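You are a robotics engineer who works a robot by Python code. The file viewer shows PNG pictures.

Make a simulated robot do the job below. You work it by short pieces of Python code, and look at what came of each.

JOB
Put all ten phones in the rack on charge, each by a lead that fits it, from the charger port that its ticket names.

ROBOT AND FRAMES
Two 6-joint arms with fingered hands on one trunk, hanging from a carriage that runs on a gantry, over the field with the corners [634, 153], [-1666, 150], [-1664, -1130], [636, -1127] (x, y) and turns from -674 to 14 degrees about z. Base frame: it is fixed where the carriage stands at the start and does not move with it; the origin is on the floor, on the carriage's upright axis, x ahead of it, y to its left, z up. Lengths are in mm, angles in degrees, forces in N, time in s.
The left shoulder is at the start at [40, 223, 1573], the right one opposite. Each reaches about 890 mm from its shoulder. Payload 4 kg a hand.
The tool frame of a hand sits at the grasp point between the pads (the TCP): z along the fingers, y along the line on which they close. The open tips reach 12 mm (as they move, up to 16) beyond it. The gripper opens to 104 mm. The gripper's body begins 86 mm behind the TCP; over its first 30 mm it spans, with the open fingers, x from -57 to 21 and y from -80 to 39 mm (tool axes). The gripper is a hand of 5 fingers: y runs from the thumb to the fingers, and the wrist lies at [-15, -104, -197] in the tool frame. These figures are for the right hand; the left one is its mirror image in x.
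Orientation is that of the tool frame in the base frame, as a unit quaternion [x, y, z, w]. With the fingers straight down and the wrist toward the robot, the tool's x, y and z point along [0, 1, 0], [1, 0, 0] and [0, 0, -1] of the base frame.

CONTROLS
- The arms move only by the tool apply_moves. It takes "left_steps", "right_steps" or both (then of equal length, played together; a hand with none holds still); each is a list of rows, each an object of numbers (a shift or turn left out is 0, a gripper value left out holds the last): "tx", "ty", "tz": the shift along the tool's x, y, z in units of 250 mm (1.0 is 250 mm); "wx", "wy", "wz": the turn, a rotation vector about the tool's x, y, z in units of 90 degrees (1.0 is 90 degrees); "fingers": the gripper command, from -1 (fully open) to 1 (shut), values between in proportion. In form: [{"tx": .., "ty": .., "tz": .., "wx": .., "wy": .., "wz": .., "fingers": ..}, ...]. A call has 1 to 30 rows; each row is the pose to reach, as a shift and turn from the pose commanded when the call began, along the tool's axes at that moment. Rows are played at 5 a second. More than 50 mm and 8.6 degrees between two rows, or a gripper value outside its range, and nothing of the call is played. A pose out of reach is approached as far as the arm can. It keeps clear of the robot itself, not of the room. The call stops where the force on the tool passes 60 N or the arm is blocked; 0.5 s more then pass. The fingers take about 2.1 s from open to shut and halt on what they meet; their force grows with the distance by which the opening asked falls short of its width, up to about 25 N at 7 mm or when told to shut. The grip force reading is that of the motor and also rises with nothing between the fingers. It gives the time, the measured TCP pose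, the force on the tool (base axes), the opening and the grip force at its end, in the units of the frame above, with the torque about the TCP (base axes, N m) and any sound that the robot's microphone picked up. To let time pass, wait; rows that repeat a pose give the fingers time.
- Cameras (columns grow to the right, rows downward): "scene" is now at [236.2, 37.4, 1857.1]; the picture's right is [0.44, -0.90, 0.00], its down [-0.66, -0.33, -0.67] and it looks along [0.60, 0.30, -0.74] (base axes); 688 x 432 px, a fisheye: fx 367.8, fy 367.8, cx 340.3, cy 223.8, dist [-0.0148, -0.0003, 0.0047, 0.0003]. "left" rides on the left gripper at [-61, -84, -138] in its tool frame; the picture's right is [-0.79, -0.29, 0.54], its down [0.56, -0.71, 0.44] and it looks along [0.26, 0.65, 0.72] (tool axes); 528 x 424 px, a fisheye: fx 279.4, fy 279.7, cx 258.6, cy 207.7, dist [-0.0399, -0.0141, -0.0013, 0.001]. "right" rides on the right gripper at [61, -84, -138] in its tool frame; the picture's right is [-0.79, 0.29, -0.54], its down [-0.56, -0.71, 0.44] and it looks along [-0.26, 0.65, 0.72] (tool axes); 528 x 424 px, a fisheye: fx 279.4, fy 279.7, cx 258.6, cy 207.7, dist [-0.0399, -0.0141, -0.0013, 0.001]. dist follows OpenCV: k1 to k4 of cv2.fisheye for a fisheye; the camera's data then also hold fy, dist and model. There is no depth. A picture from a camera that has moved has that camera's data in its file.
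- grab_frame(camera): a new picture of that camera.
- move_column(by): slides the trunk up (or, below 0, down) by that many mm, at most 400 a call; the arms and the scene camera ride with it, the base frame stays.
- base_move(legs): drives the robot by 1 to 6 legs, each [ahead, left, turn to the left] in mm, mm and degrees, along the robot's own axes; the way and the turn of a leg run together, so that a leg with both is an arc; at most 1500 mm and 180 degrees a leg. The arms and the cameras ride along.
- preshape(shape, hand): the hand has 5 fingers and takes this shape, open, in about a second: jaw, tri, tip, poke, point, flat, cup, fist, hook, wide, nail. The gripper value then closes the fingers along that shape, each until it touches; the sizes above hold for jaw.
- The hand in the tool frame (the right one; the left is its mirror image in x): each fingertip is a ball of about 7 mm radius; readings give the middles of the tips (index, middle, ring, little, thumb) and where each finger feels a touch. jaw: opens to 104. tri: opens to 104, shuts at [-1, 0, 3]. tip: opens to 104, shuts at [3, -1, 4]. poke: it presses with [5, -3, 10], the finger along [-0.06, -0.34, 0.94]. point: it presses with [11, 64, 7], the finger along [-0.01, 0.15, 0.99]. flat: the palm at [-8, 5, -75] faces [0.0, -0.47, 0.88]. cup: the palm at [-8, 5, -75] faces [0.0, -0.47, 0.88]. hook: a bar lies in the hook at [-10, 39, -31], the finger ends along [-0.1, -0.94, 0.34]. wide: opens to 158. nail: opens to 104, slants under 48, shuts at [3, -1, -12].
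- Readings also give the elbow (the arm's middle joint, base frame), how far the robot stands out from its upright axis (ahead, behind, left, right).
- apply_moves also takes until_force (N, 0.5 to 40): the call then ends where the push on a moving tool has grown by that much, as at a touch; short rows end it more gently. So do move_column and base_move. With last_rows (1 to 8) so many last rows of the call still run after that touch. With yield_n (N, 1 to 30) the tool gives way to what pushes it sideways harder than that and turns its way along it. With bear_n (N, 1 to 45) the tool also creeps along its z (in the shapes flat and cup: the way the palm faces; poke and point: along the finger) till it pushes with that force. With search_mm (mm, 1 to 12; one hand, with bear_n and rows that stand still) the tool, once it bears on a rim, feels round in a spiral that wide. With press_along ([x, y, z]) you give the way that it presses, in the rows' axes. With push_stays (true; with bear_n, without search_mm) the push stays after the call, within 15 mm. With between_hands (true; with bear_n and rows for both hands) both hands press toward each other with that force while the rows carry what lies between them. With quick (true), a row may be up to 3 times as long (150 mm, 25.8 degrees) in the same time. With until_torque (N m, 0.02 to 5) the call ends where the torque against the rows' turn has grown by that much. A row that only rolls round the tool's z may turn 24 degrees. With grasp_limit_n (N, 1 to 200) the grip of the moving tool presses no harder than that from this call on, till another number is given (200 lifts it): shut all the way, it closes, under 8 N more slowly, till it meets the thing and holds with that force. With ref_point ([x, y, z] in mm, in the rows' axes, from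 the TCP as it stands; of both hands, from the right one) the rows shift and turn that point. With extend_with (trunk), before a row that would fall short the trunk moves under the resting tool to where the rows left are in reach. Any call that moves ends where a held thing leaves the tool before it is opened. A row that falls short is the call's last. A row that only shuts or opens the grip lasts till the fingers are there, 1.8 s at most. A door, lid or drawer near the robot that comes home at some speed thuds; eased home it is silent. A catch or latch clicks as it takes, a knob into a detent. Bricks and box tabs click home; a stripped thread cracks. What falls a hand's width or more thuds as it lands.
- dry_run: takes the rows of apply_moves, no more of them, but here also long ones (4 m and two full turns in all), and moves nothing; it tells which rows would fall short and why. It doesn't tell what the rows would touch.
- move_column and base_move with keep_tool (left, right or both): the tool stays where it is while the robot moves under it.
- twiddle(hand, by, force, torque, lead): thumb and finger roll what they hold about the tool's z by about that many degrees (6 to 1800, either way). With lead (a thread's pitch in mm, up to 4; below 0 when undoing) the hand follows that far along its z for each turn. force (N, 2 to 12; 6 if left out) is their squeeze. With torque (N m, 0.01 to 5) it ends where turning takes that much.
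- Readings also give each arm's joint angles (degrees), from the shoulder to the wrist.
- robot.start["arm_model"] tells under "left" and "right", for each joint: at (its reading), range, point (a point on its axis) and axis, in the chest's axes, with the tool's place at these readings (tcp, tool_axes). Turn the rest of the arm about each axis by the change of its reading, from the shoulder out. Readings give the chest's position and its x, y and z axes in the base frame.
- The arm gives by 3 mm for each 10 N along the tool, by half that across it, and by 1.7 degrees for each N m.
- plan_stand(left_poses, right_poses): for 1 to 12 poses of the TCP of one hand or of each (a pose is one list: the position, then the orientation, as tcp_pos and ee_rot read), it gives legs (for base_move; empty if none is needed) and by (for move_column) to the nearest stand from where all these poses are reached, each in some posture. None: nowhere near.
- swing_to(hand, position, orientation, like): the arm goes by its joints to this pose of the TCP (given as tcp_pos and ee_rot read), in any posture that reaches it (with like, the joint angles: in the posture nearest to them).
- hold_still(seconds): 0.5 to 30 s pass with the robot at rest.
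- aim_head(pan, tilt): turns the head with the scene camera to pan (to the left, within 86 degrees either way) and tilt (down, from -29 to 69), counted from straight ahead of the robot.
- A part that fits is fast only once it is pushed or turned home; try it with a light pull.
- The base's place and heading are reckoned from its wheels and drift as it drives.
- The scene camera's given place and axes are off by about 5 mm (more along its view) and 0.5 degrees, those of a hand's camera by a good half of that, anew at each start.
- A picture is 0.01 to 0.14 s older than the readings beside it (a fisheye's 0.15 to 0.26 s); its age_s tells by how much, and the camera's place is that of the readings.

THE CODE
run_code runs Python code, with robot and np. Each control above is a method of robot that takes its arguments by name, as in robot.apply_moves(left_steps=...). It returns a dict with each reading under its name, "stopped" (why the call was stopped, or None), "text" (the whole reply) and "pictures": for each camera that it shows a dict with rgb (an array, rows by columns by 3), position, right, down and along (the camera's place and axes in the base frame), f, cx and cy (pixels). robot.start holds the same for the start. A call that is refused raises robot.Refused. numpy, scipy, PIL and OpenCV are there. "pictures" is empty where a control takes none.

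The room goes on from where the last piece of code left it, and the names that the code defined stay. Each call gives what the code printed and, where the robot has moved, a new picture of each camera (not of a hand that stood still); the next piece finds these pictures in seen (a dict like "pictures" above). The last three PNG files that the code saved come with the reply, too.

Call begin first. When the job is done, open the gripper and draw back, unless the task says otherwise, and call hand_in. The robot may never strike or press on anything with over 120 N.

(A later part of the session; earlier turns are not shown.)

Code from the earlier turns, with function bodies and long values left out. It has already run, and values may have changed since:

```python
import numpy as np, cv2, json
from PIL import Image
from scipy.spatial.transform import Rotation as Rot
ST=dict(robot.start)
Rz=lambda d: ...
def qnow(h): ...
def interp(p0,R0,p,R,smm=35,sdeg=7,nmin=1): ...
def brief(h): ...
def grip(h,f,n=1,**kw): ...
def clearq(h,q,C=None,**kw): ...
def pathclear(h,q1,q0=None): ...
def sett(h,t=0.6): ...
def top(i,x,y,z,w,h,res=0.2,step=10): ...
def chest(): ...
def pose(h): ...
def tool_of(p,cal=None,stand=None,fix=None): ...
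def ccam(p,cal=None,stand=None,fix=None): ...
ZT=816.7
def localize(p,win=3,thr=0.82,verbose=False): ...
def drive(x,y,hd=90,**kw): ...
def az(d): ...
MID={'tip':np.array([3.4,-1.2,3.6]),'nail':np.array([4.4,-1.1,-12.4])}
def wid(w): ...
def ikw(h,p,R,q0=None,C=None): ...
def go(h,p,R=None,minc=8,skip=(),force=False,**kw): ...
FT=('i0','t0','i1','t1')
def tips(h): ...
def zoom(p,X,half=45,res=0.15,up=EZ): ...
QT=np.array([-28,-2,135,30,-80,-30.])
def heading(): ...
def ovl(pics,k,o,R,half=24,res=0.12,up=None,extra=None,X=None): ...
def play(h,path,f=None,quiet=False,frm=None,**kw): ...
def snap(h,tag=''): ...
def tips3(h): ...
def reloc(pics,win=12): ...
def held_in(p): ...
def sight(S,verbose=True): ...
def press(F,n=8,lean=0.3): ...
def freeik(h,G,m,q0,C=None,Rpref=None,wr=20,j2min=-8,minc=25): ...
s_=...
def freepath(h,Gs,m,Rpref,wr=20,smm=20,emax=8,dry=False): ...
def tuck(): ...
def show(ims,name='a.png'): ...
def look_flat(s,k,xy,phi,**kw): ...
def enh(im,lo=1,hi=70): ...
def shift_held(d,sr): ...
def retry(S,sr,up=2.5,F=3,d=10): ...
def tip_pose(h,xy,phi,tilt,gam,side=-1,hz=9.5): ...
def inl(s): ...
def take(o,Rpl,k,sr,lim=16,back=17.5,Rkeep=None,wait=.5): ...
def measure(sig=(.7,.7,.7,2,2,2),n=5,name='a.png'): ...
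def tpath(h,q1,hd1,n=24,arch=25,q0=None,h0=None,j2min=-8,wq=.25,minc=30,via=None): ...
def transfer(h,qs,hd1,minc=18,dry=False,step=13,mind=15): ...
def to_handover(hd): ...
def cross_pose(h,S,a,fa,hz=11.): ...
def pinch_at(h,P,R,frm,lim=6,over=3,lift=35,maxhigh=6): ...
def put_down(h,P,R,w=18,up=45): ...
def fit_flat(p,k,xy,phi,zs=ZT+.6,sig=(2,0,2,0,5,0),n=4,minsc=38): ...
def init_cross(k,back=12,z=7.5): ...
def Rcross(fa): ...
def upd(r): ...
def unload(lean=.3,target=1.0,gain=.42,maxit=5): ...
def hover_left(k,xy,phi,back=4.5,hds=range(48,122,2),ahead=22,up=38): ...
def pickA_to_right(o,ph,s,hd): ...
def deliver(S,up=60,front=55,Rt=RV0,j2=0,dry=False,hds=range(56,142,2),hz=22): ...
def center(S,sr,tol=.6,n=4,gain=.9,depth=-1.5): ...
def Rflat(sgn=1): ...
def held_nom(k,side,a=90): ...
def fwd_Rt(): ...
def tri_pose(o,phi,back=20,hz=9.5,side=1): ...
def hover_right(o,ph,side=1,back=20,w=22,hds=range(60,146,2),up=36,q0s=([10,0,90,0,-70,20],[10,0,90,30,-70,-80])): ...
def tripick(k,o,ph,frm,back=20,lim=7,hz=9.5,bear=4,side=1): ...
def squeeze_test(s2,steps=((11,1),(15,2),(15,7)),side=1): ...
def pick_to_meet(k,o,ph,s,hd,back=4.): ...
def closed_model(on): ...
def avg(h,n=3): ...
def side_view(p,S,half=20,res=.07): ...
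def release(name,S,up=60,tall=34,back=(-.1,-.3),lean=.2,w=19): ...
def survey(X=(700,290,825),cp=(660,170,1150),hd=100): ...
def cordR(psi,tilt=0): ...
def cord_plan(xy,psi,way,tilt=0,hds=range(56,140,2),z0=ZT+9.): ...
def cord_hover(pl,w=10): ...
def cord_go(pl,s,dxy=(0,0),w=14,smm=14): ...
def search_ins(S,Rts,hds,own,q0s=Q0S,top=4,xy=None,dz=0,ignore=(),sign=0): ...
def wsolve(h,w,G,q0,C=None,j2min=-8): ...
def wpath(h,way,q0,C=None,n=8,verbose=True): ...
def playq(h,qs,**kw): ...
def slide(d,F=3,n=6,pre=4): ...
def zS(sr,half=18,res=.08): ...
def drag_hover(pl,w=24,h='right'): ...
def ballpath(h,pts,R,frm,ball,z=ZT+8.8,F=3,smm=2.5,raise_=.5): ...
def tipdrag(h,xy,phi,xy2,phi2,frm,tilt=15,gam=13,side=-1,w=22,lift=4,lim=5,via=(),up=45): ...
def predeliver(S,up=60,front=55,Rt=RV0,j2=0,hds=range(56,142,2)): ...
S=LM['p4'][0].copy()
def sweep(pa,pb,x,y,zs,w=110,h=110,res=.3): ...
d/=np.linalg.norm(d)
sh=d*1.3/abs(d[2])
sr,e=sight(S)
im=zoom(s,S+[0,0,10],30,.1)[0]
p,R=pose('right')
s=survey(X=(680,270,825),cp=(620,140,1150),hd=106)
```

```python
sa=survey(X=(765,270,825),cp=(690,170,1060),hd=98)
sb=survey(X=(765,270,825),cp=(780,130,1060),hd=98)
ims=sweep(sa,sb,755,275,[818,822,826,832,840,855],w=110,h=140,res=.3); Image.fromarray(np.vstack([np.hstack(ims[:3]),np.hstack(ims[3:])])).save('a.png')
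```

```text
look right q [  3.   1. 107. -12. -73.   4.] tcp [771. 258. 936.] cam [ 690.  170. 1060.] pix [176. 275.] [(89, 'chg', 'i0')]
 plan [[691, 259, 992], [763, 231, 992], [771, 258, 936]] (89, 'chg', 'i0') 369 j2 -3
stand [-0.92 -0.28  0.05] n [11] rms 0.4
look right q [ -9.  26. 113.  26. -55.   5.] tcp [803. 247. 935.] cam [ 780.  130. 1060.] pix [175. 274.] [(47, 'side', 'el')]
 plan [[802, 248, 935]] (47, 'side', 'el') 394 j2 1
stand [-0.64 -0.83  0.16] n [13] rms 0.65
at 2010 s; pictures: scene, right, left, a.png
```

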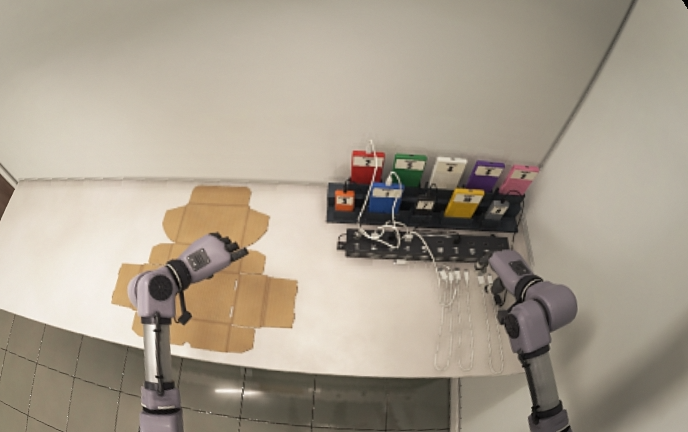

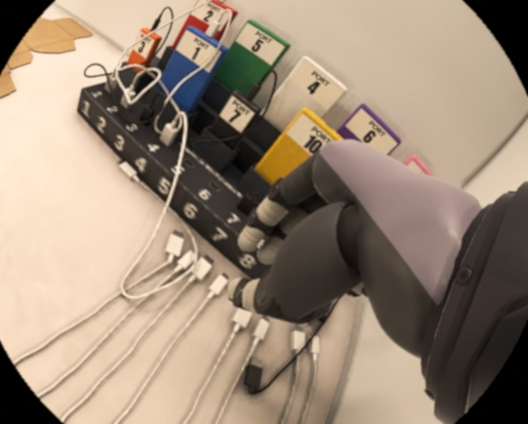

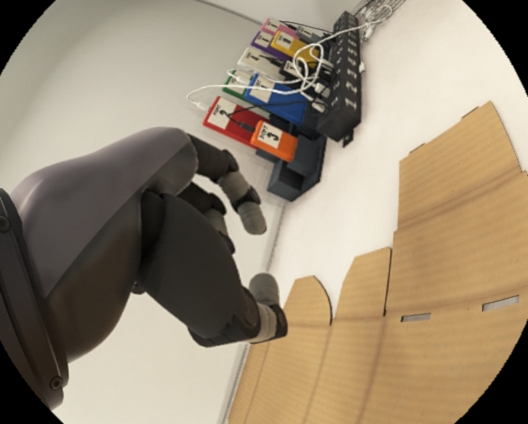

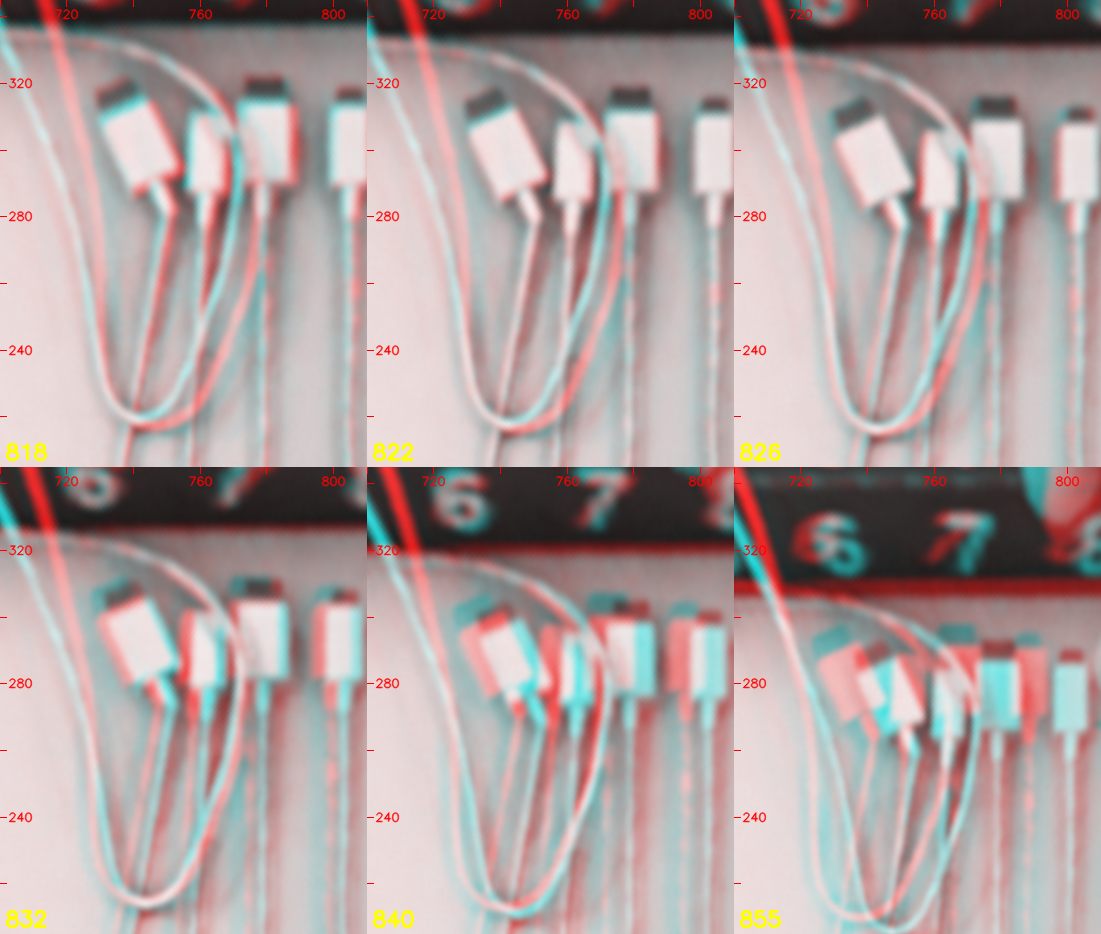

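```python
mm=MID['tip']
way=[(768.5,256,19.5),(762,258,70),(725,272,150),(670,285,205),(580,245,215),(590,230,150),(635,195,70),(680,170,15)]
for tilt in(10,25):
  for hd in(90,98,106):
    P,R=tip_pose('right',(768.5,256),80,tilt,21,-1,hz=19.5); C=(chest()[0],Rz(hd)); q,e=ikw('right',P,R,[0,5,100,50,-80,-80],C); out=[np.round(q),round(e,1)]; print(tilt,hd,out,clearq('right',q,C,skip=FT,n=1))
    for w in way[1:]:
        q,p,R_,e=freeik('right',np.array([w[0],w[1],ZT+w[2]]),mm,q,C,R,wr=25); print('     ',w,np.round(q),round(e,1),round(np.degrees(Rot.from_matrix(R_@R.T).magnitude())))
```

```text
10 90 [array([ 12.,   9.,  85.,  40., -70., -67.]), np.float64(0.0)] [(33, 'chg', 'l')]
      (762, 258, 70) [ 12.   9.  93.  40. -77. -62.] 0.0 1
      (725, 272, 150) [ 17.   4. 102.  36. -87. -55.] 0.0 2
      (670, 285, 205) [ 22.  -5. 104.  27. -95. -52.] 0.0 3
      (580, 245, 215) [ 19.  -8. 107.  45. -95. -48.] 0.1 23
      (590, 230, 150) [ 13.  -8. 104.  41. -89. -55.] 0.1 20
      (635, 195, 70) [  4.  -8. 104.  30. -82. -62.] 0.0 8
      (680, 170, 15) [ -2.  -5. 101.  27. -74. -65.] 0.0 1
10 98 [array([  4.,  19.,  92.,  47., -64., -59.]), np.float64(0.0)] [(33, 'chg', 'l')]
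      (762, 258, 70) [  3.  21. 100.  47. -69. -53.] 0.0 1
      (725, 272, 150) [  8.  18. 110.  44. -80. -45.] 0.0 3
      (670, 285, 205) [ 16.   9. 113.  36. -90. -41.] 0.0 4
      (580, 245, 215) [ 15.  -8. 117.  27. -98. -44.] 0.0 10
      (590, 230, 150) [  8.  -8. 113.  25. -90. -49.] 0.0 7
      (635, 195, 70) [ -1.  -5. 111.  22. -79. -54.] 0.0 2
      (680, 170, 15) [ -8.   2. 107.  27. -69. -56.] 0.0 3
10 106 [array([ -7.,  30.,  98.,  53., -54., -50.]), np.float64(0.3)] [(33, 'chg', 'l')]
      (762, 258, 70) [ -7.  33. 107.  49. -60. -42.] 0.0 2
      (725, 272, 150) [ -3.  34. 116.  49. -68. -32.] 0.0 1
      (670, 285, 205) [  6.  26. 120.  45. -79. -29.] 0.0 4
      (580, 245, 215) [  8.   5. 125.  32. -92. -33.] 0.0 8
      (590, 230, 150) [  2.  -0. 120.  23. -87. -40.] 0.0 3
      (635, 195, 70) [ -8.   4. 116.  24. -75. -43.] 0.0 3
      (680, 170, 15) [-16.  11. 112.  29. -62. -45.] 0.0 3
25 90 [array([  4.,   8.,  92.,  42., -56., -76.]), np.float64(0.0)] [(46, 'table', 't2')]
      (762, 258, 70) [  4.   9. 100.  40. -62. -71.] 0.0 1
      (725, 272, 150) [  8.   3. 110.  34. -73. -64.] 0.0 3
      (670, 285, 205) [ 14.  -8. 112.  24. -82. -63.] 0.0 4
      (580, 245, 215) [ 11.  -8. 113.  47. -85. -62.] 0.2 27
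      (590, 230, 150) [  5.  -8. 110.  45. -79. -69.] 0.1 23
      (635, 195, 70) [ -4.  -8. 109.  35. -69. -75.] 0.0 11
      (680, 170, 15) [ -9.  -6. 106.  29. -59. -77.] 0.0 2
25 98 [array([ -4.,  18.,  97.,  45., -48., -67.]), np.float64(0.0)] [(46, 'table', 't2')]
      (762, 258, 70) [ -5.  20. 106.  44. -53. -61.] 0.0 1
      (725, 272, 150) [ -1.  17. 116.  39. -64. -53.] 0.0 3
      (670, 285, 205) [  7.   6. 120.  31. -76. -51.] 0.0 5
      (580, 245, 215) [  6.  -8. 123.  30. -85. -55.] 0.1 14
      (590, 230, 150) [  1.  -8. 118.  28. -77. -61.] 0.1 12
      (635, 195, 70) [ -9.  -7. 115.  21. -65. -65.] 0.0 3
      (680, 170, 15) [-15.  -1. 110.  25. -54. -67.] 0.0 3
25 106 [array([-15.,  28., 102.,  46., -38., -56.]), np.float64(0.0)] [(39, 'side', 'el')]
      (762, 258, 70) [-16.  30. 111.  39. -42. -46.] 0.0 2
      (725, 272, 150) [-12.  32. 121.  37. -52. -37.] 0.0 2
      (670, 285, 205) [ -3.  23. 126.  34. -65. -37.] 0.0 5
      (580, 245, 215) [  0.  -2. 130.  23. -80. -46.] 0.0 9
      (590, 230, 150) [ -5.  -7. 124.  15. -74. -53.] 0.0 3
      (635, 195, 70) [-15.  -1. 119.  17. -60. -54.] 0.0 3
      (680, 170, 15) [-22.   6. 114.  22. -47. -55.] 0.0 4
at 2010 s; pictures: none, as the robot has not moved
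```

```python
hd=102; P,R=tip_pose('right',(768.5,256),80,10,21,-1,hz=18); C=(chest()[0],Rz(hd)); q,e=ikw('right',P+[0,0,45],R,[0,20,100,47,-65,-55],C)
s=drag_hover((hd,q,P,R),16); frm=tool_of(s)
play('right',interp(*frm,P,R,smm=8)+[(P,R)],frm=frm,until_force=3); sett('right',.5); s1=snap('right'); localize(s1,3); print(tool_of(s1)[0]-P)
grip('right',1,4,grasp_limit_n=6); print(tips('right'),ST['right_grip_width']); s2=snap('right')
show([zoom(x,tool_of(x)[0],40,.14)[0] for x in(s1,s2)])
```

```text
plan [[802, 246, 931], [769, 263, 931], [769, 259, 884]] (33, 'side', 'el') 467 j2 26
stand [-0.84 -0.13  0.14] n [12] rms 0.39
[ 0.26  0.33 -0.16]
([[6.3, 3.3, 5.6], [1.0, -5.4, 4.4]], None) 0.0
at 2026 s; pictures: scene, right, left, a.png
```

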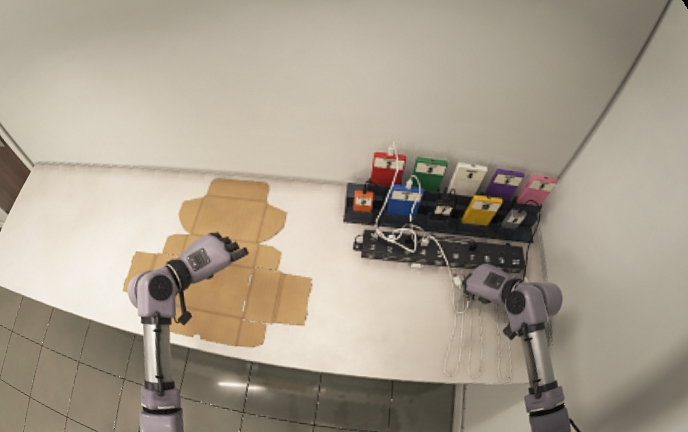

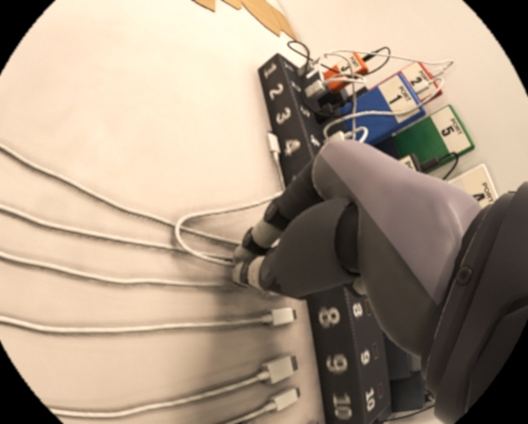

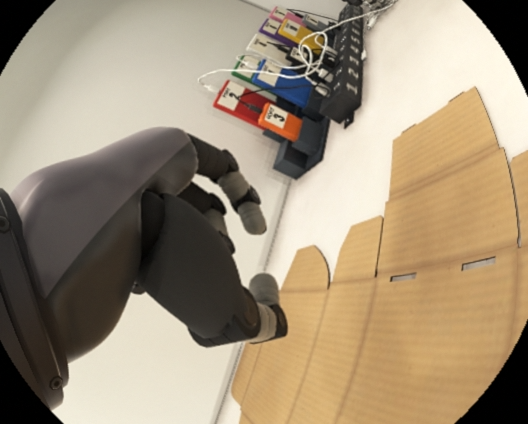

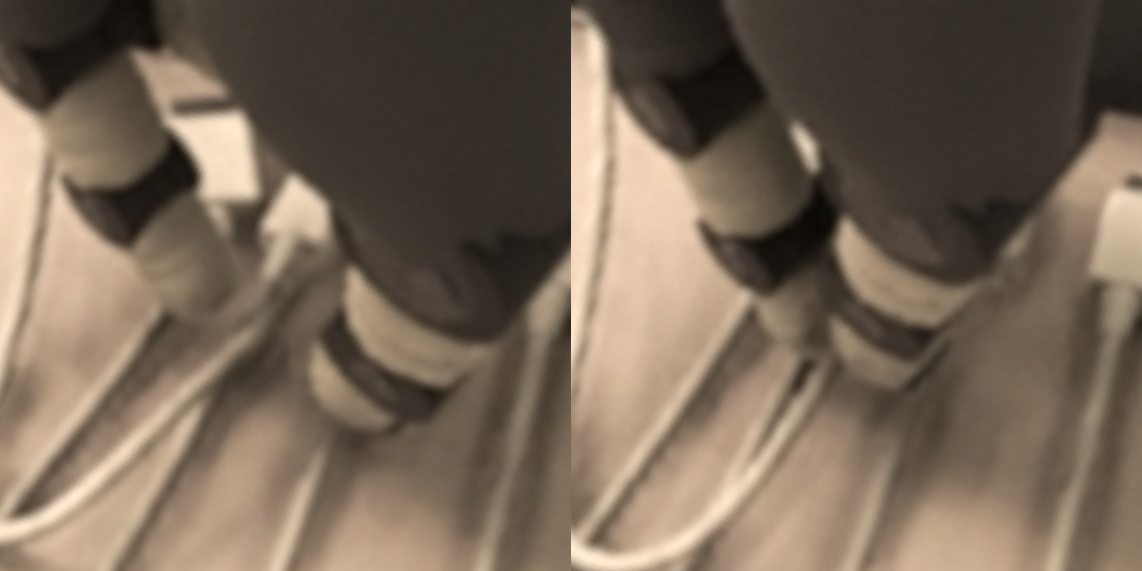

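```python
p,R0=pose('right'); play('right',interp(p,R0,p+[-3,0,30],R0,smm=6)); sett('right',.5); print(tips('right')); s3=snap('right'); show([zoom(s3,tool_of(s3)[0],60,.2)[0]])
```

```text
([[6.3, 3.3, 5.6], [1.0, -5.4, 4.4]], None)
at 2028 s; pictures: scene, right, a.png
```

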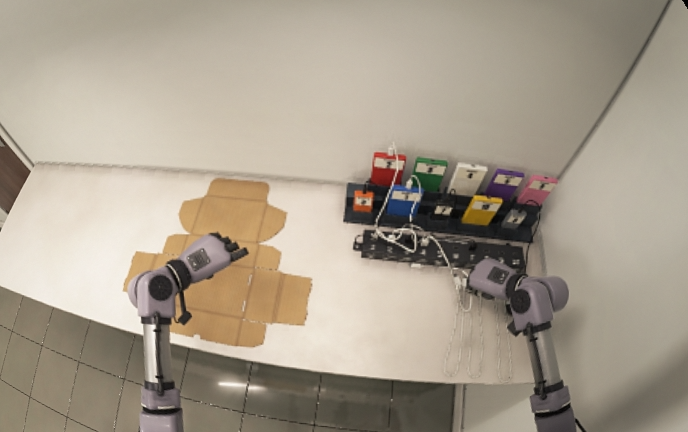

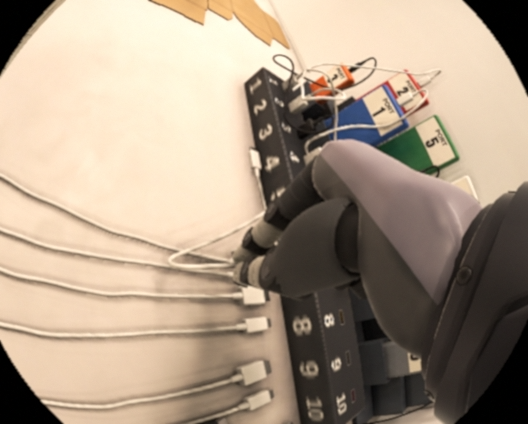

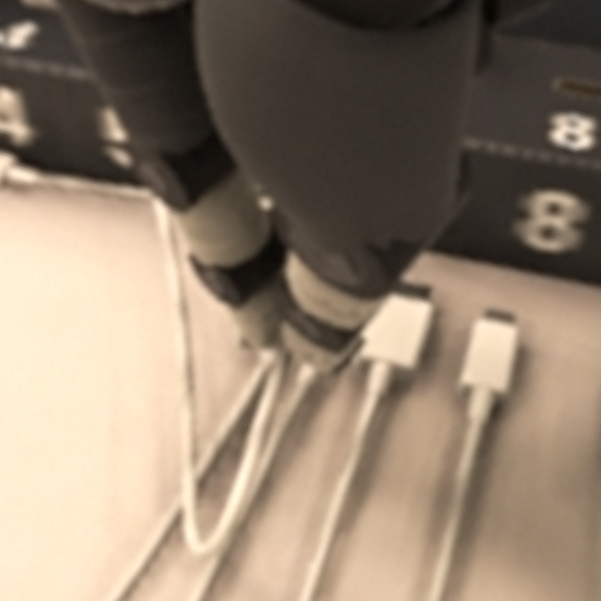

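```python
freepath('right',[(762,260,ZT+80),(755,268,ZT+130),(745,275,ZT+175)],mm,R,wr=25,smm=10); sett('right',1); print(brief('right'),tips('right'))
sl=snap('left'); sc=snap('scene'); show([zoom(sl,(720,300,ZT+80),130,.45)[0],zoom(sc,(720,300,ZT+80),130,.45)[0]])
```

```text
right: p=[745.75 279.17 994.91] F=[1.0, 0.3, -0.6] w=0.0 gf=6.0 q=[  3.6  32.1 115.4  50.6 -74.4 -35.2] stop=None ([[6.3, 3.3, 5.6], [1.0, -5.4, 4.4]], None)
at 2032 s; pictures: scene, right, a.png
```

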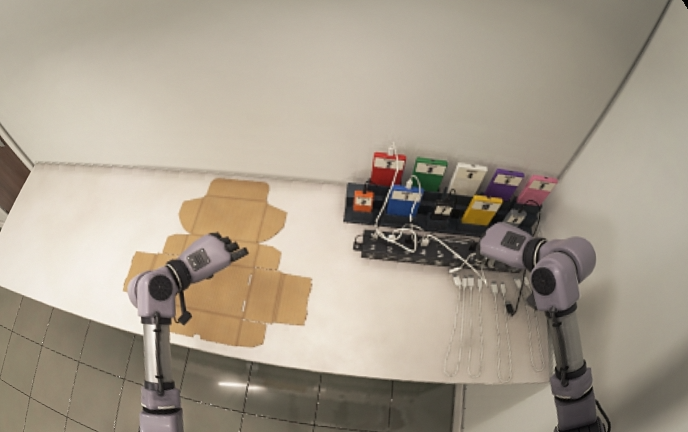

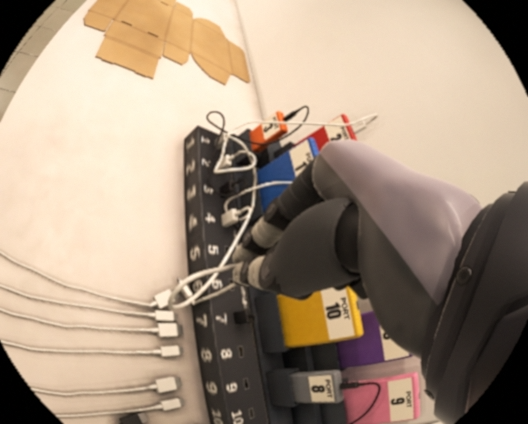

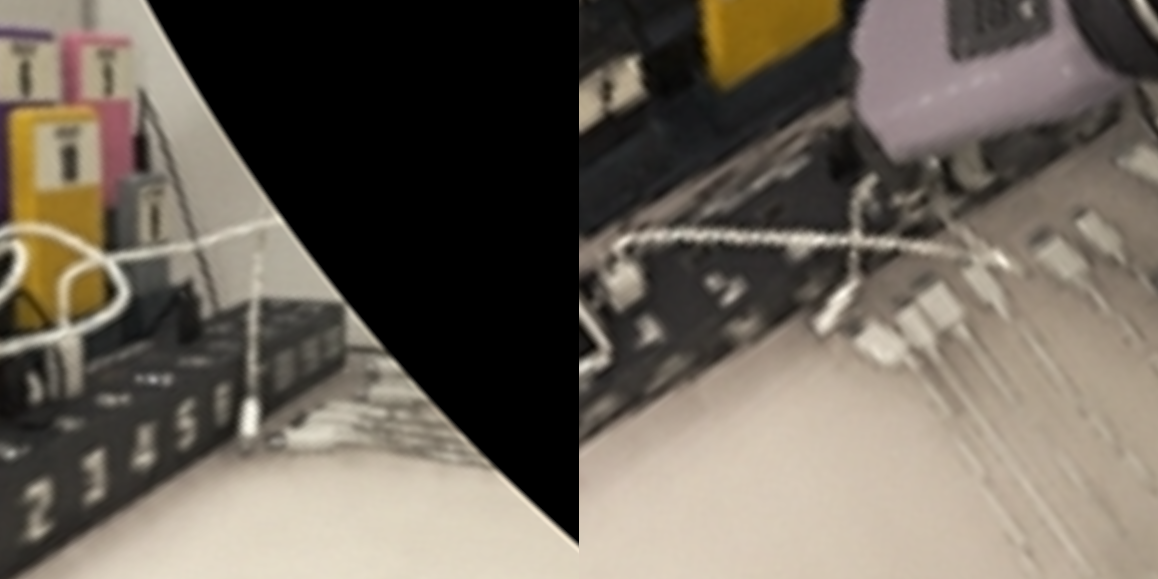

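```python
def Rphi(phi,tilt=0): return tip_pose('right',(0,0),phi,tilt,21,-1)[1]
c=chest()[0]; q=qnow('right'); Cn=chest()
way1=[((745,270,200),70),((745,255,200),30),((750,240,200),-10),((760,235,200),-50)]
for g,phi in way1:
    q,p,R_,e=freeik('right',np.array([g[0],g[1],ZT+g[2]]),mm,q,Cn,Rphi(phi),wr=60); print(g,phi,np.round(q),round(e,1),R_[:,2].round(2),round(np.degrees(np.arctan2(-R_[1,0],-R_[0,0]))),clearq('right',q,Cn,n=1))
C2=(c+[-250,0,0],Cn[1])
for g,phi in[((510,235,200),-50),((510,235,172),-55),((545,225,140),-55),((600,210,90),-60),((660,195,18),-65)]:
    q,p,R_,e=freeik('right',np.array([g[0],g[1],ZT+g[2]]),mm,q,C2,Rphi(phi),wr=60); print(g,phi,np.round(q),round(e,1),R_[:,2].round(2),round(np.degrees(np.arctan2(-R_[1,0],-R_[0,0]))),clearq('right',q,C2,n=1))
print(clearq('left',qnow('left'),C2))
```

```text
(745, 270, 200) 70 [  8.  32. 116.  50. -84. -19.] 0.0 [-0.    0.01 -1.  ] 49 [(37, 'side', 'el')]
(745, 255, 200) 30 [  4.  17. 123.  14. -89.  11.] 0.0 [-0.01 -0.01 -1.  ] 10 [(113, 'side', 'el')]
(750, 240, 200) -10 [  7.  -1. 119. -24. -96.  33.] 0.0 [-0.02 -0.   -1.  ] -30 [(161, 'A7', 'i0')]
(760, 235, 200) -50 [  13.   -7.  107.  -46. -107.   64.] 0.0 [-0.    0.01 -1.  ] -70 [(168, 'A7', 'i0')]
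(510, 235, 200) -50 [  13.   -7.  106.  -47. -107.   65.] 0.0 [ 0.01  0.01 -1.  ] -71 [(167, 'A1', 'i0')]
(510, 235, 172) -55 [  13.   -7.  101.  -46. -107.   72.] 0.0 [-0. -0. -1.] -76 [(150, 'A1', 'i0')]
(545, 225, 140) -55 [   8.   -1.  101.  -40. -104.   76.] 0.0 [ 0. -0. -1.] -76 [(131, 'table', 'i0')]
(600, 210, 90) -60 [   3.    7.   98.  -31. -101.   86.] 0.0 [ 0.01 -0.   -1.  ] -81 [(81, 'table', 'i0')]
(660, 195, 18) -65 [ -1.  14.  87. -23. -91.  98.] 0.0 [ 0. -0. -1.] -86 [(9, 'table', 'i0')]
[(101, 'table', 't0'), (266, 'back', 'l'), (481, 'rack', 'i2')]
at 2032 s; pictures: none, as the robot has not moved
```

```python
def phipath(way,smm=12,sdeg=5,wr=60,h='right'):
    q=qnow(h); path=[]; p0,R0=pose(h)
    for g,phi in way:
        q,p,R_,e=freeik(h,np.array([g[0],g[1],ZT+g[2]]),mm,q,None,Rphi(phi),wr=wr)
        if e>5: raise Exception(f'phipath {g} {e}')
        path+=interp(p0,R0,p,R_,smm,sdeg); p0,R0=p,R_
    return play(h,path)
phipath([((742,272,200),75),((740,255,205),30),((745,240,205),-10),((760,235,205),-48)]); sett('right',1.5); print(brief('right'),tips('right'))
sc=snap('scene'); show([zoom(sc,(740,260,ZT+80),150,.45)[0]])
```

```text
right: p=[ 762.42  231.49 1026.35] F=[1.0, 0.6, -0.3] w=0.0 gf=6.0 q=[  13.7   -7.   108.   -45.9 -107.    61.1] stop=None ([[6.3, 3.3, 5.6], [0.9, -5.8, 4.2]], None)
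at 2040 s; pictures: scene, right, a.png
```

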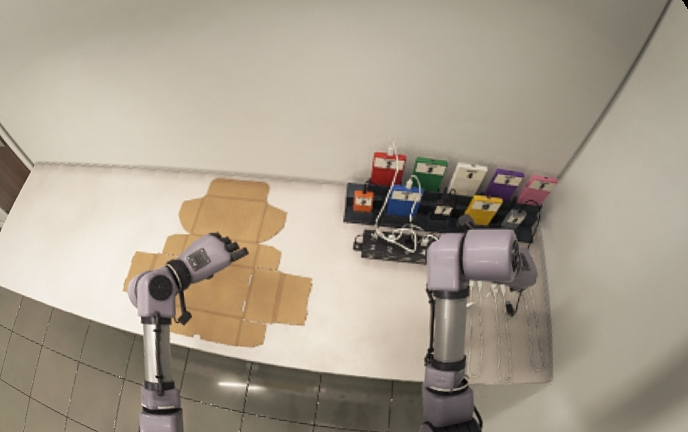

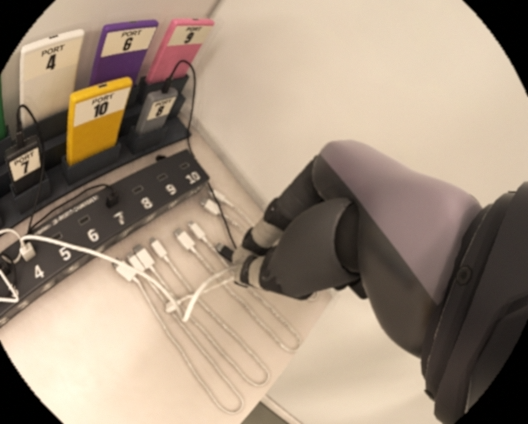

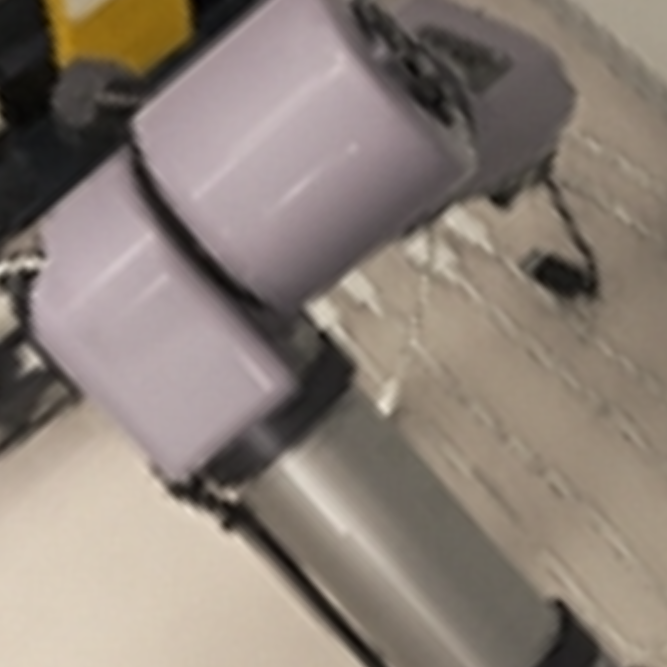

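```python
c=chest()[0]; drive(c[0]-250,c[1],heading()); sett('right',1.5); s=snap('right'); reloc([s]); print(brief('right'),tips('right'))
sl=snap('left'); show([zoom(s,(540,230,ZT+60),110,.4)[0],zoom(sl,(540,260,ZT+90),130,.47)[0]])
```

```text
drive None [ 275.32 -269.76 1383.5 ] 101.8
stand [ 0.11 -0.97 -0.  ] n [10] rms 0.45
right: p=[ 514.71  231.79 1026.04] F=[-0.2, -0.4, -0.2] w=0.0 gf=5.6 q=[  13.8   -7.   107.8  -46.  -107.2   61.5] stop=None ([[6.3, 3.3, 5.6], [0.9, -5.8, 4.2]], None)
at 2048 s; pictures: scene, right, left, a.png
```

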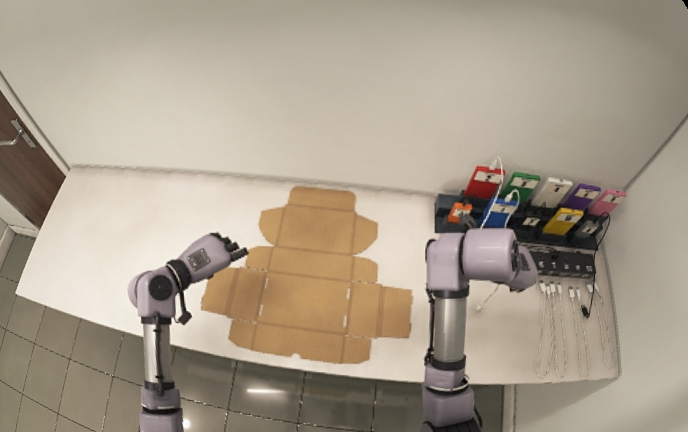

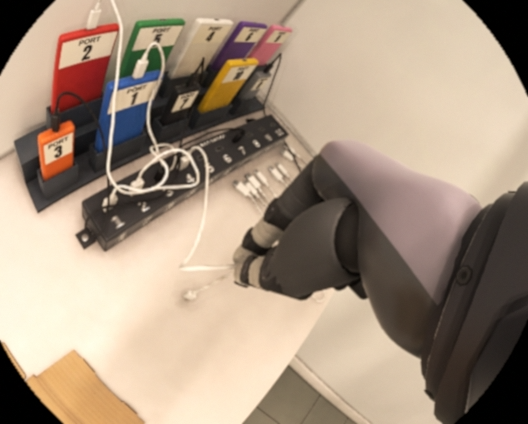

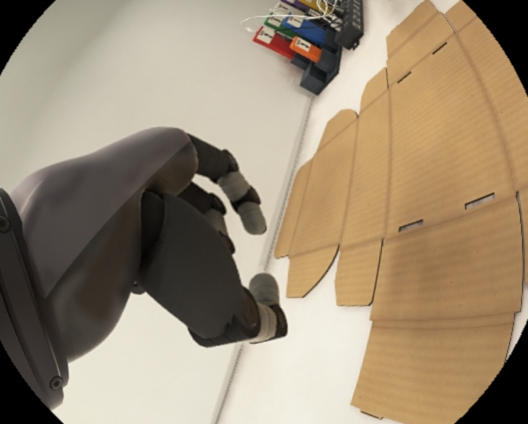

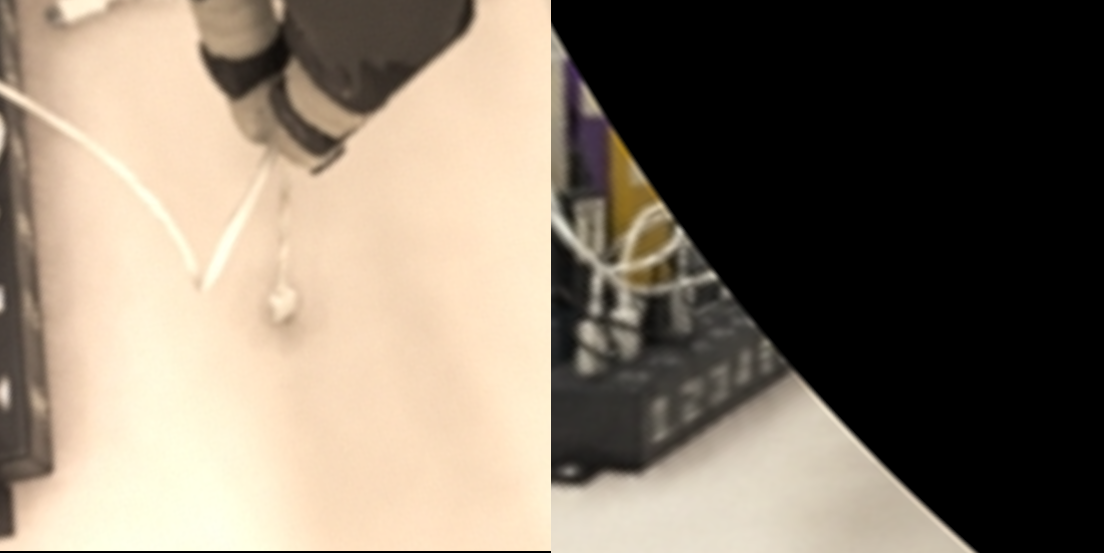

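```python
phipath([((512,238,178),-52),((530,232,160),-55),((570,218,125),-55),((620,200,75),-60),((655,188,24),-62)],smm=10); sett('right',.6)
grip('right',wid(18),2); p,R0=pose('right'); play('right',[(p+[0,0,z],R0) for z in(8,22,45,70,100)]); sett('right',1); s=snap('right'); localize(s,3)
show([top(s,590,220,ZT+3,280,260,.35,20)])
```

```text
at 2058 s; pictures: scene, right, a.png
```

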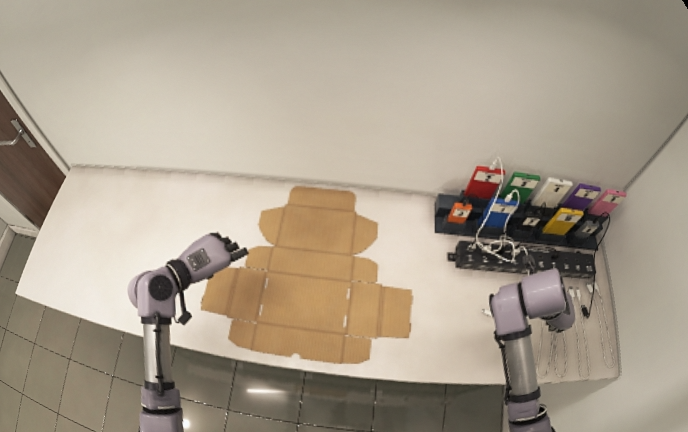

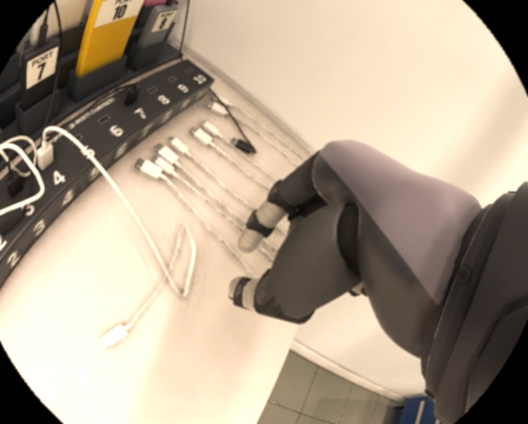

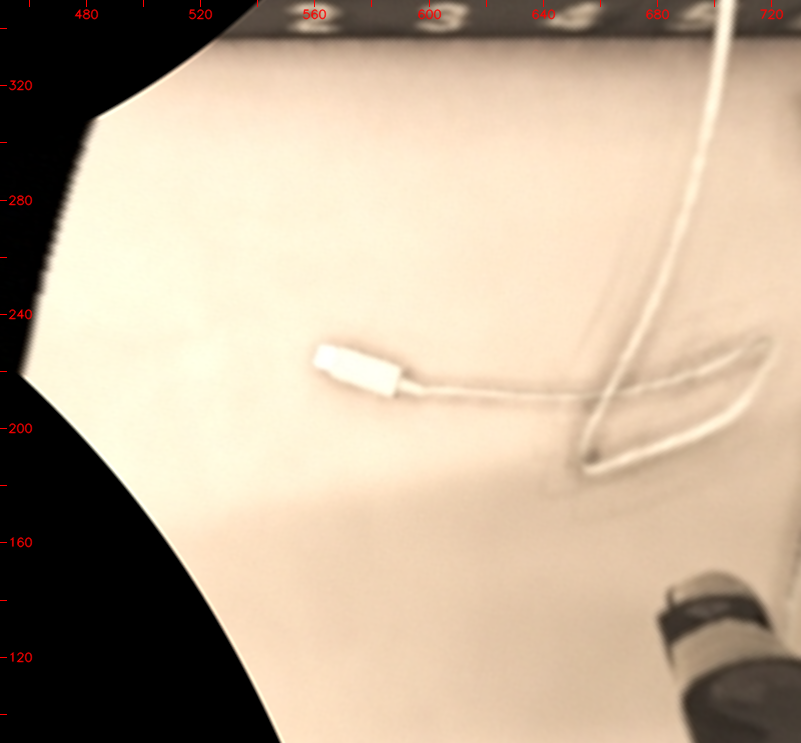

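```python
o,ph,R2=fit_flat(s,'C',(578,220),164,sig=(3,0,3,0,6,0),minsc=10); xy=(o-az(ph)*11.25)[:2]
p,R=pose('right'); go('right',p+[-40,-30,40],R); print(pathclear('right',QT)); tuck()
drive(521,-270,heading()); s_=snap('right'); reloc([s_,snap('left')])
s=hover_left('C',xy,ph); o,ph,R2=look_flat(s,'C',xy,ph,sig=(3,0,3,0,6,0),minsc=25)
```

```text
flat C [567.08 223.7  820.65] 160.7 [ 0.09  0.28 -3.31] [37.2 37.2 37.2 37.2]
Traceback (most recent call last):
  File "code312", line 2, in <module>
    p,R=pose('right'); go('right',p+[-40,-30,40],R); print(pathclear('right',QT)); tuck()
                       ~~^^^^^^^^^^^^^^^^^^^^^^^^^^
  File "code33", line 24, in go
    if not force and (ck['E']>2 or ck['j2']<-12.5 or ck['cl'][0]<minc): raise Exception(f'go refused {ck}')
                                                                        ^^^^^^^^^^^^^^^^^^^^^^^^^^^^^^^^^^^
Exception: go refused {'E': np.float64(3.2), 'j2': 11, 'mg': 0, 'cl': (125, 'table', 'i0'), 'q': array([  -2.,   11.,  116.,  -29., -115.,   82.])}
at 2058 s; pictures: none, as the robot has not moved
```

```python
print(pathclear('right',QT)); tuck()
drive(521,-270,heading()); s_=snap('right'); reloc([s_,snap('left')])
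s=hover_left('C',xy,ph); o,ph,R2=look_flat(s,'C',xy,ph,sig=(3,0,3,0,6,0),minsc=25)
```

```text
(51, 'table', 'i0')
drive None [ 518.98 -269.27 1381.7 ] 101.7
stand [-1.18 -0.64 -0.02] n [3, 3] rms 0.26
 heading (np.float64(24.637225654882158), 48, array([-14.,  -3., 106., -26., -62.,  40.])) [(18, 'table', 'm'), (60, 'chg', 'i2'), (93, 'A2', 'i2')] [(20, 'table', 'i0'), (62, 'chg', 'i2'), (85, 'A2', 'i2')]
 plan [[179, 206, 936], [341, 287, 936], [295, 216, 932], [455, 261, 932], [411, 225, 910], [568, 234, 910], [546, 231, 894]] (65, 'side', 'wrist') 292 j2 -4
stand [ 1.71 -0.98  0.04] n [7, 2] rms 0.47
 flat C [567.19 223.1  820.65] 161.6 [ 0.36 -0.3   0.9 ] [74.7 74.7 74.7 74.7]
at 2080 s; pictures: scene, right, left, a.png
```

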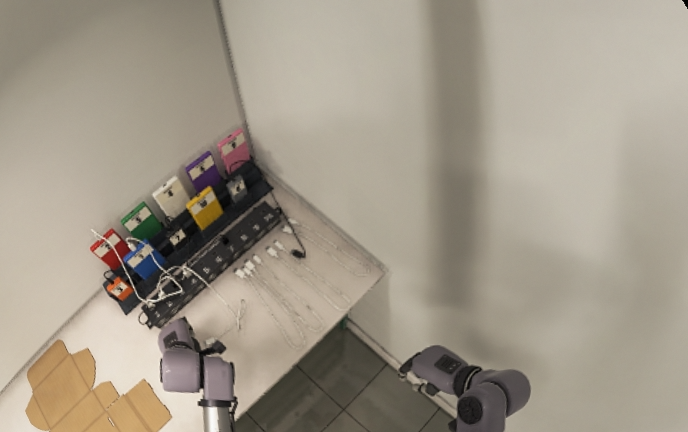

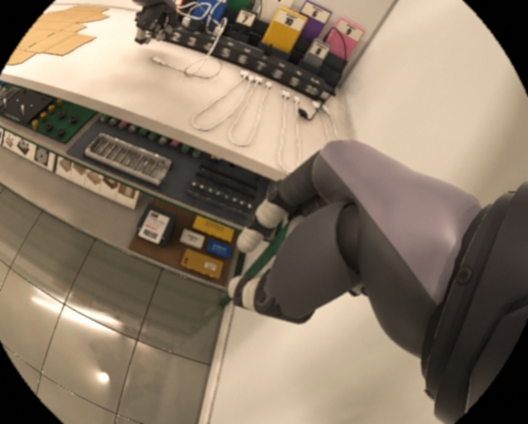

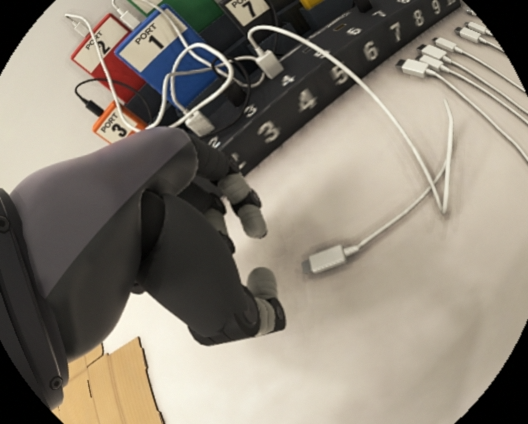

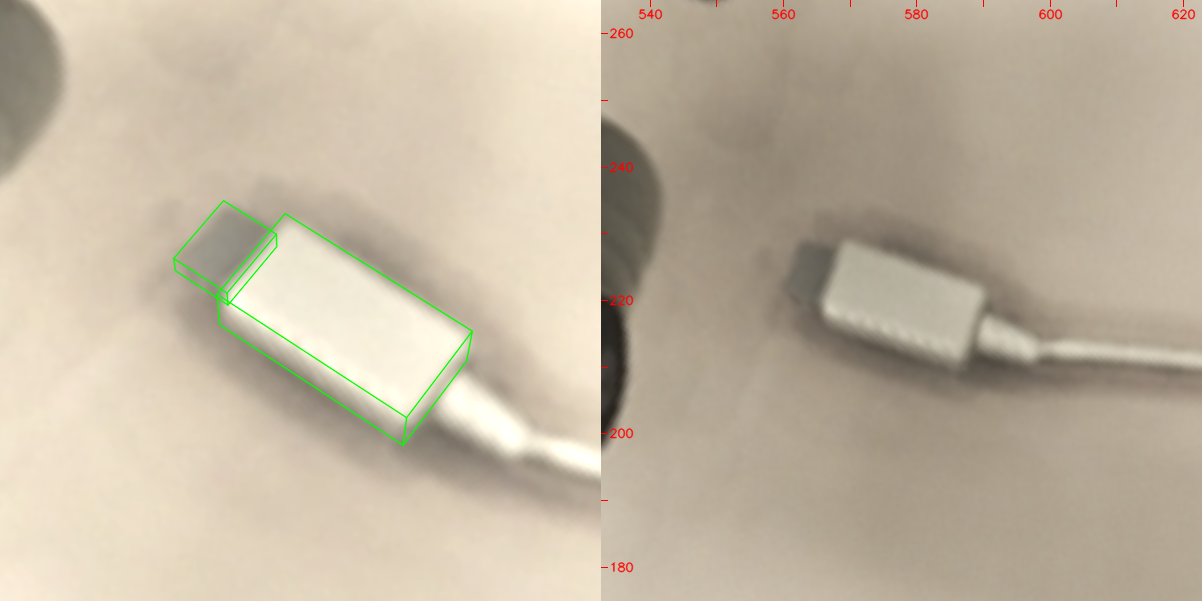

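```python
o2,R2,sl,sr,d=pick_to_meet('C',o,ph,s,88)
```

```text
down [0.82 1.07 1.87] True [[-8.4, 14.0, -5.3], [-5.3, -13.1, -4.8]]
 shut 9.5 4.6 ([[-6.8, 9.4, -11.8], [-0.3, -13.0, -14.3]], [[-5.2, 5.6, -9.3], [-2.2, -7.6, -11.5]]) []
 lift 8.4 5.4 ([[-6.8, 9.4, -11.8], [-0.3, -13.0, -14.3]], [[-4.3, 3.6, -10.3], [-1.8, -8.1, -12.7]])
 plan [[612, 225, 913], [525, 233, 913], [614, 233, 958], [525, 241, 958], [614, 241, 990], [525, 249, 990], [612, 248, 1011], [522, 256, 1011], [566, 257, 1018]] (45, 'table', 'wrist') 159 j2 -8
left: p=[ 565.26  258.84 1018.19] F=[0.6, -0.2, -0.4] w=7.3 gf=4.7 q=[   4.2   -7.1   79.7  126.3  -59.3 -148.3] stop=None ([[-6.8, 8.1, -12.5], [-1.5, -13.6, -12.4]], [[-5.4, 3.9, -10.7], [-2.2, -7.5, -11.1]])
stand [ 0.24 -0.72  0.28] n [7, 8] rms 0.52
 inleft [ 1.02 -0.27 -4.61  0.17 -5.18 -0.87] [50.4 50.4 50.4 36.3]
 square [   4.   -8.   80.  129.  -58. -146.   -7.   -7.   92.  129.  -27.  -22.] [ 2.16  2.42 12.59]
 approach [ -8.  -8.  92. 131. -27. -24.] 0.1 (46, 'table', 'wrist') 42 6
 fix [-0.48 -0.44 -0.23 -0.08  0.   -0.  ] [ 0.18  1.23  0.92 -0.01  0.02 -0.17]
 off [-0.83  0.31 -1.33] None ([[-6.8, 8.1, -12.5], [-0.6, -12.0, -12.4]], [[-4.8, 3.7, -9.2], [-2.2, -7.0, -10.6]])
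 fit2 [-1.2  -2.8   1.28  0.57  0.1  -1.08] [86.7 80.6 79.8 79.5]
[-1.19 -2.88  1.28]
at 2117 s; pictures: scene, right, left, b.png
```

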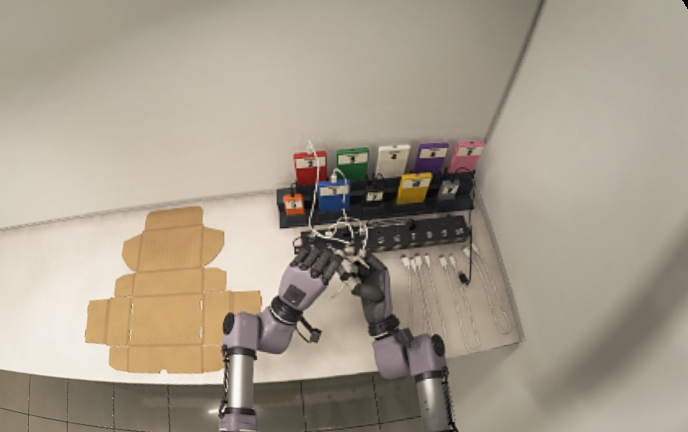

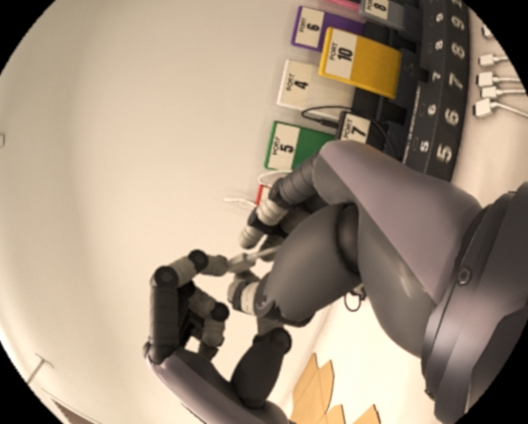

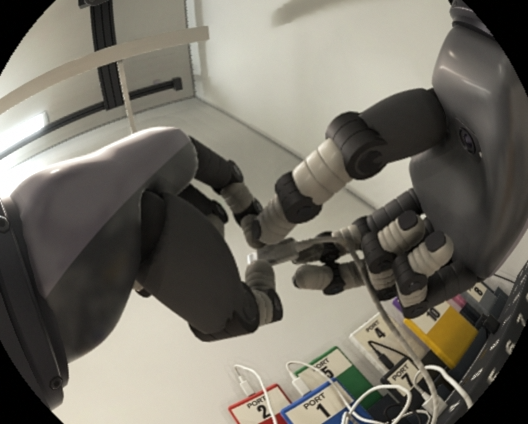

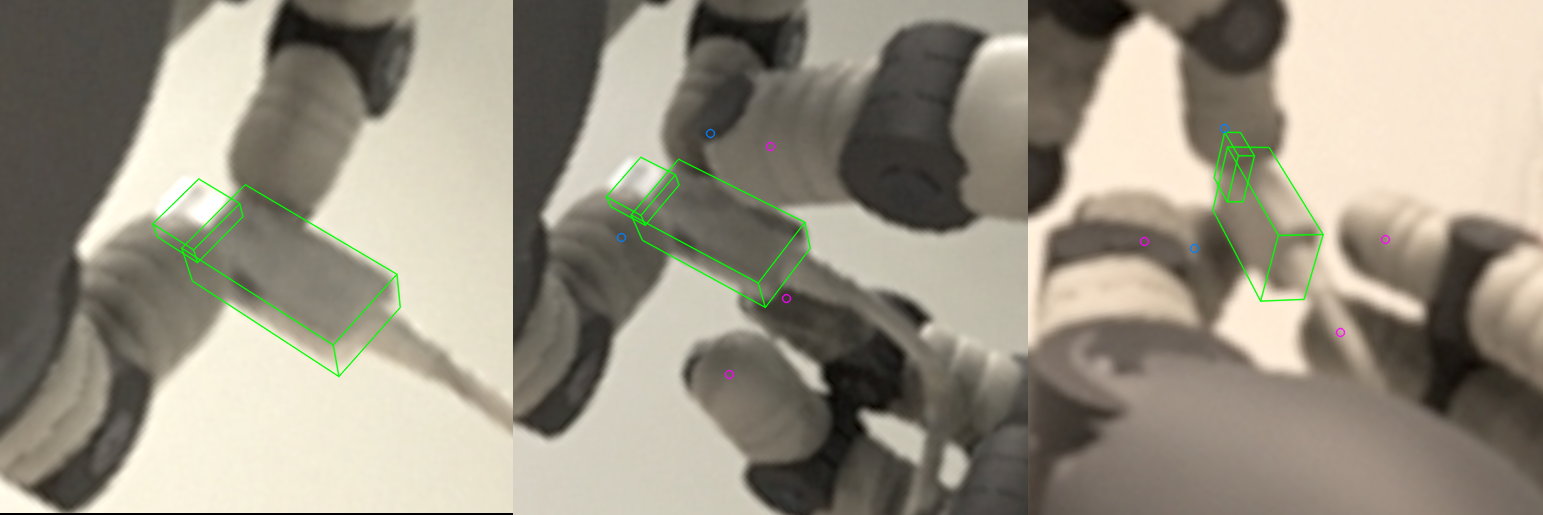

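```python
sl,sr=take(o2,R2,'C',sr,lim=14,Rkeep=tool_of(sr)[1],wait=1)
grip('right',1,3,grasp_limit_n=19); sett('right',8); print(brief('right'),tips3('right'))
measure((1,1,1,3,4,6)); sl,sr=measure((1,1,1,3,4,6))
```

```text
closed 0.2 8.3 ([[6.2, 4.8, 4.8], [-10.2, 3.7, 4.2], [-0.1, -11.1, 3.7]], [[4.3, 0.2, 4.8], [-5.0, 3.3, 2.3], [1.5, -6.3, 3.4]])
 held 0.2 9.2 ([[5.9, 3.6, 5.3], [-10.2, 3.7, 4.2], [-2.0, -9.6, 3.9]], [[3.6, 0.3, 5.4], [-6.2, 2.9, 2.7], [-0.1, -4.9, 3.8]])
 fit2 [ 1.84  0.96 -1.18 -1.9  -1.   -2.36] [70.3 66.9 66.4 64. ]
 HELD [ 1.12 -1.41 20.16] [ 0.18 -0.07  0.98] [-0.96  0.21  0.19] tip [ 2.34 -1.85 26.73]
right: p=[ 579.1   242.98 1018.78] F=[-1.0, 0.0, -0.6] w=0.2 gf=13.1 q=[ -7.2  -7.1  92.2 129.6 -27.2 -22.5] stop=None ([[5.8, 4.9, 4.7], [-9.7, 2.8, 4.1], [-1.3, -8.8, 2.9]], [[4.5, 1.2, 4.8], [-6.2, 0.5, 3.3], [0.1, -5.3, 3.5]])
 fit2 [ 0.05  1.38  1.41  1.83  0.24 -5.51] [71.6 70.2 70.2 70. ]
 HELD [ 1.06 -2.59 21.53] [ 0.19 -0.03  0.98] [-0.93  0.3   0.19] tip [ 2.31 -2.81 28.11]
 fit2 [-0.5  -0.25  0.05  2.1   3.25 -7.65] [80.  76.2 75.6 74.6]
 HELD [ 1.31 -2.06 21.53] [0.15 0.02 0.99] [-0.9   0.43  0.12] tip [ 2.29 -1.92 28.16]
at 2133 s; pictures: scene, right, left, a.png
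```

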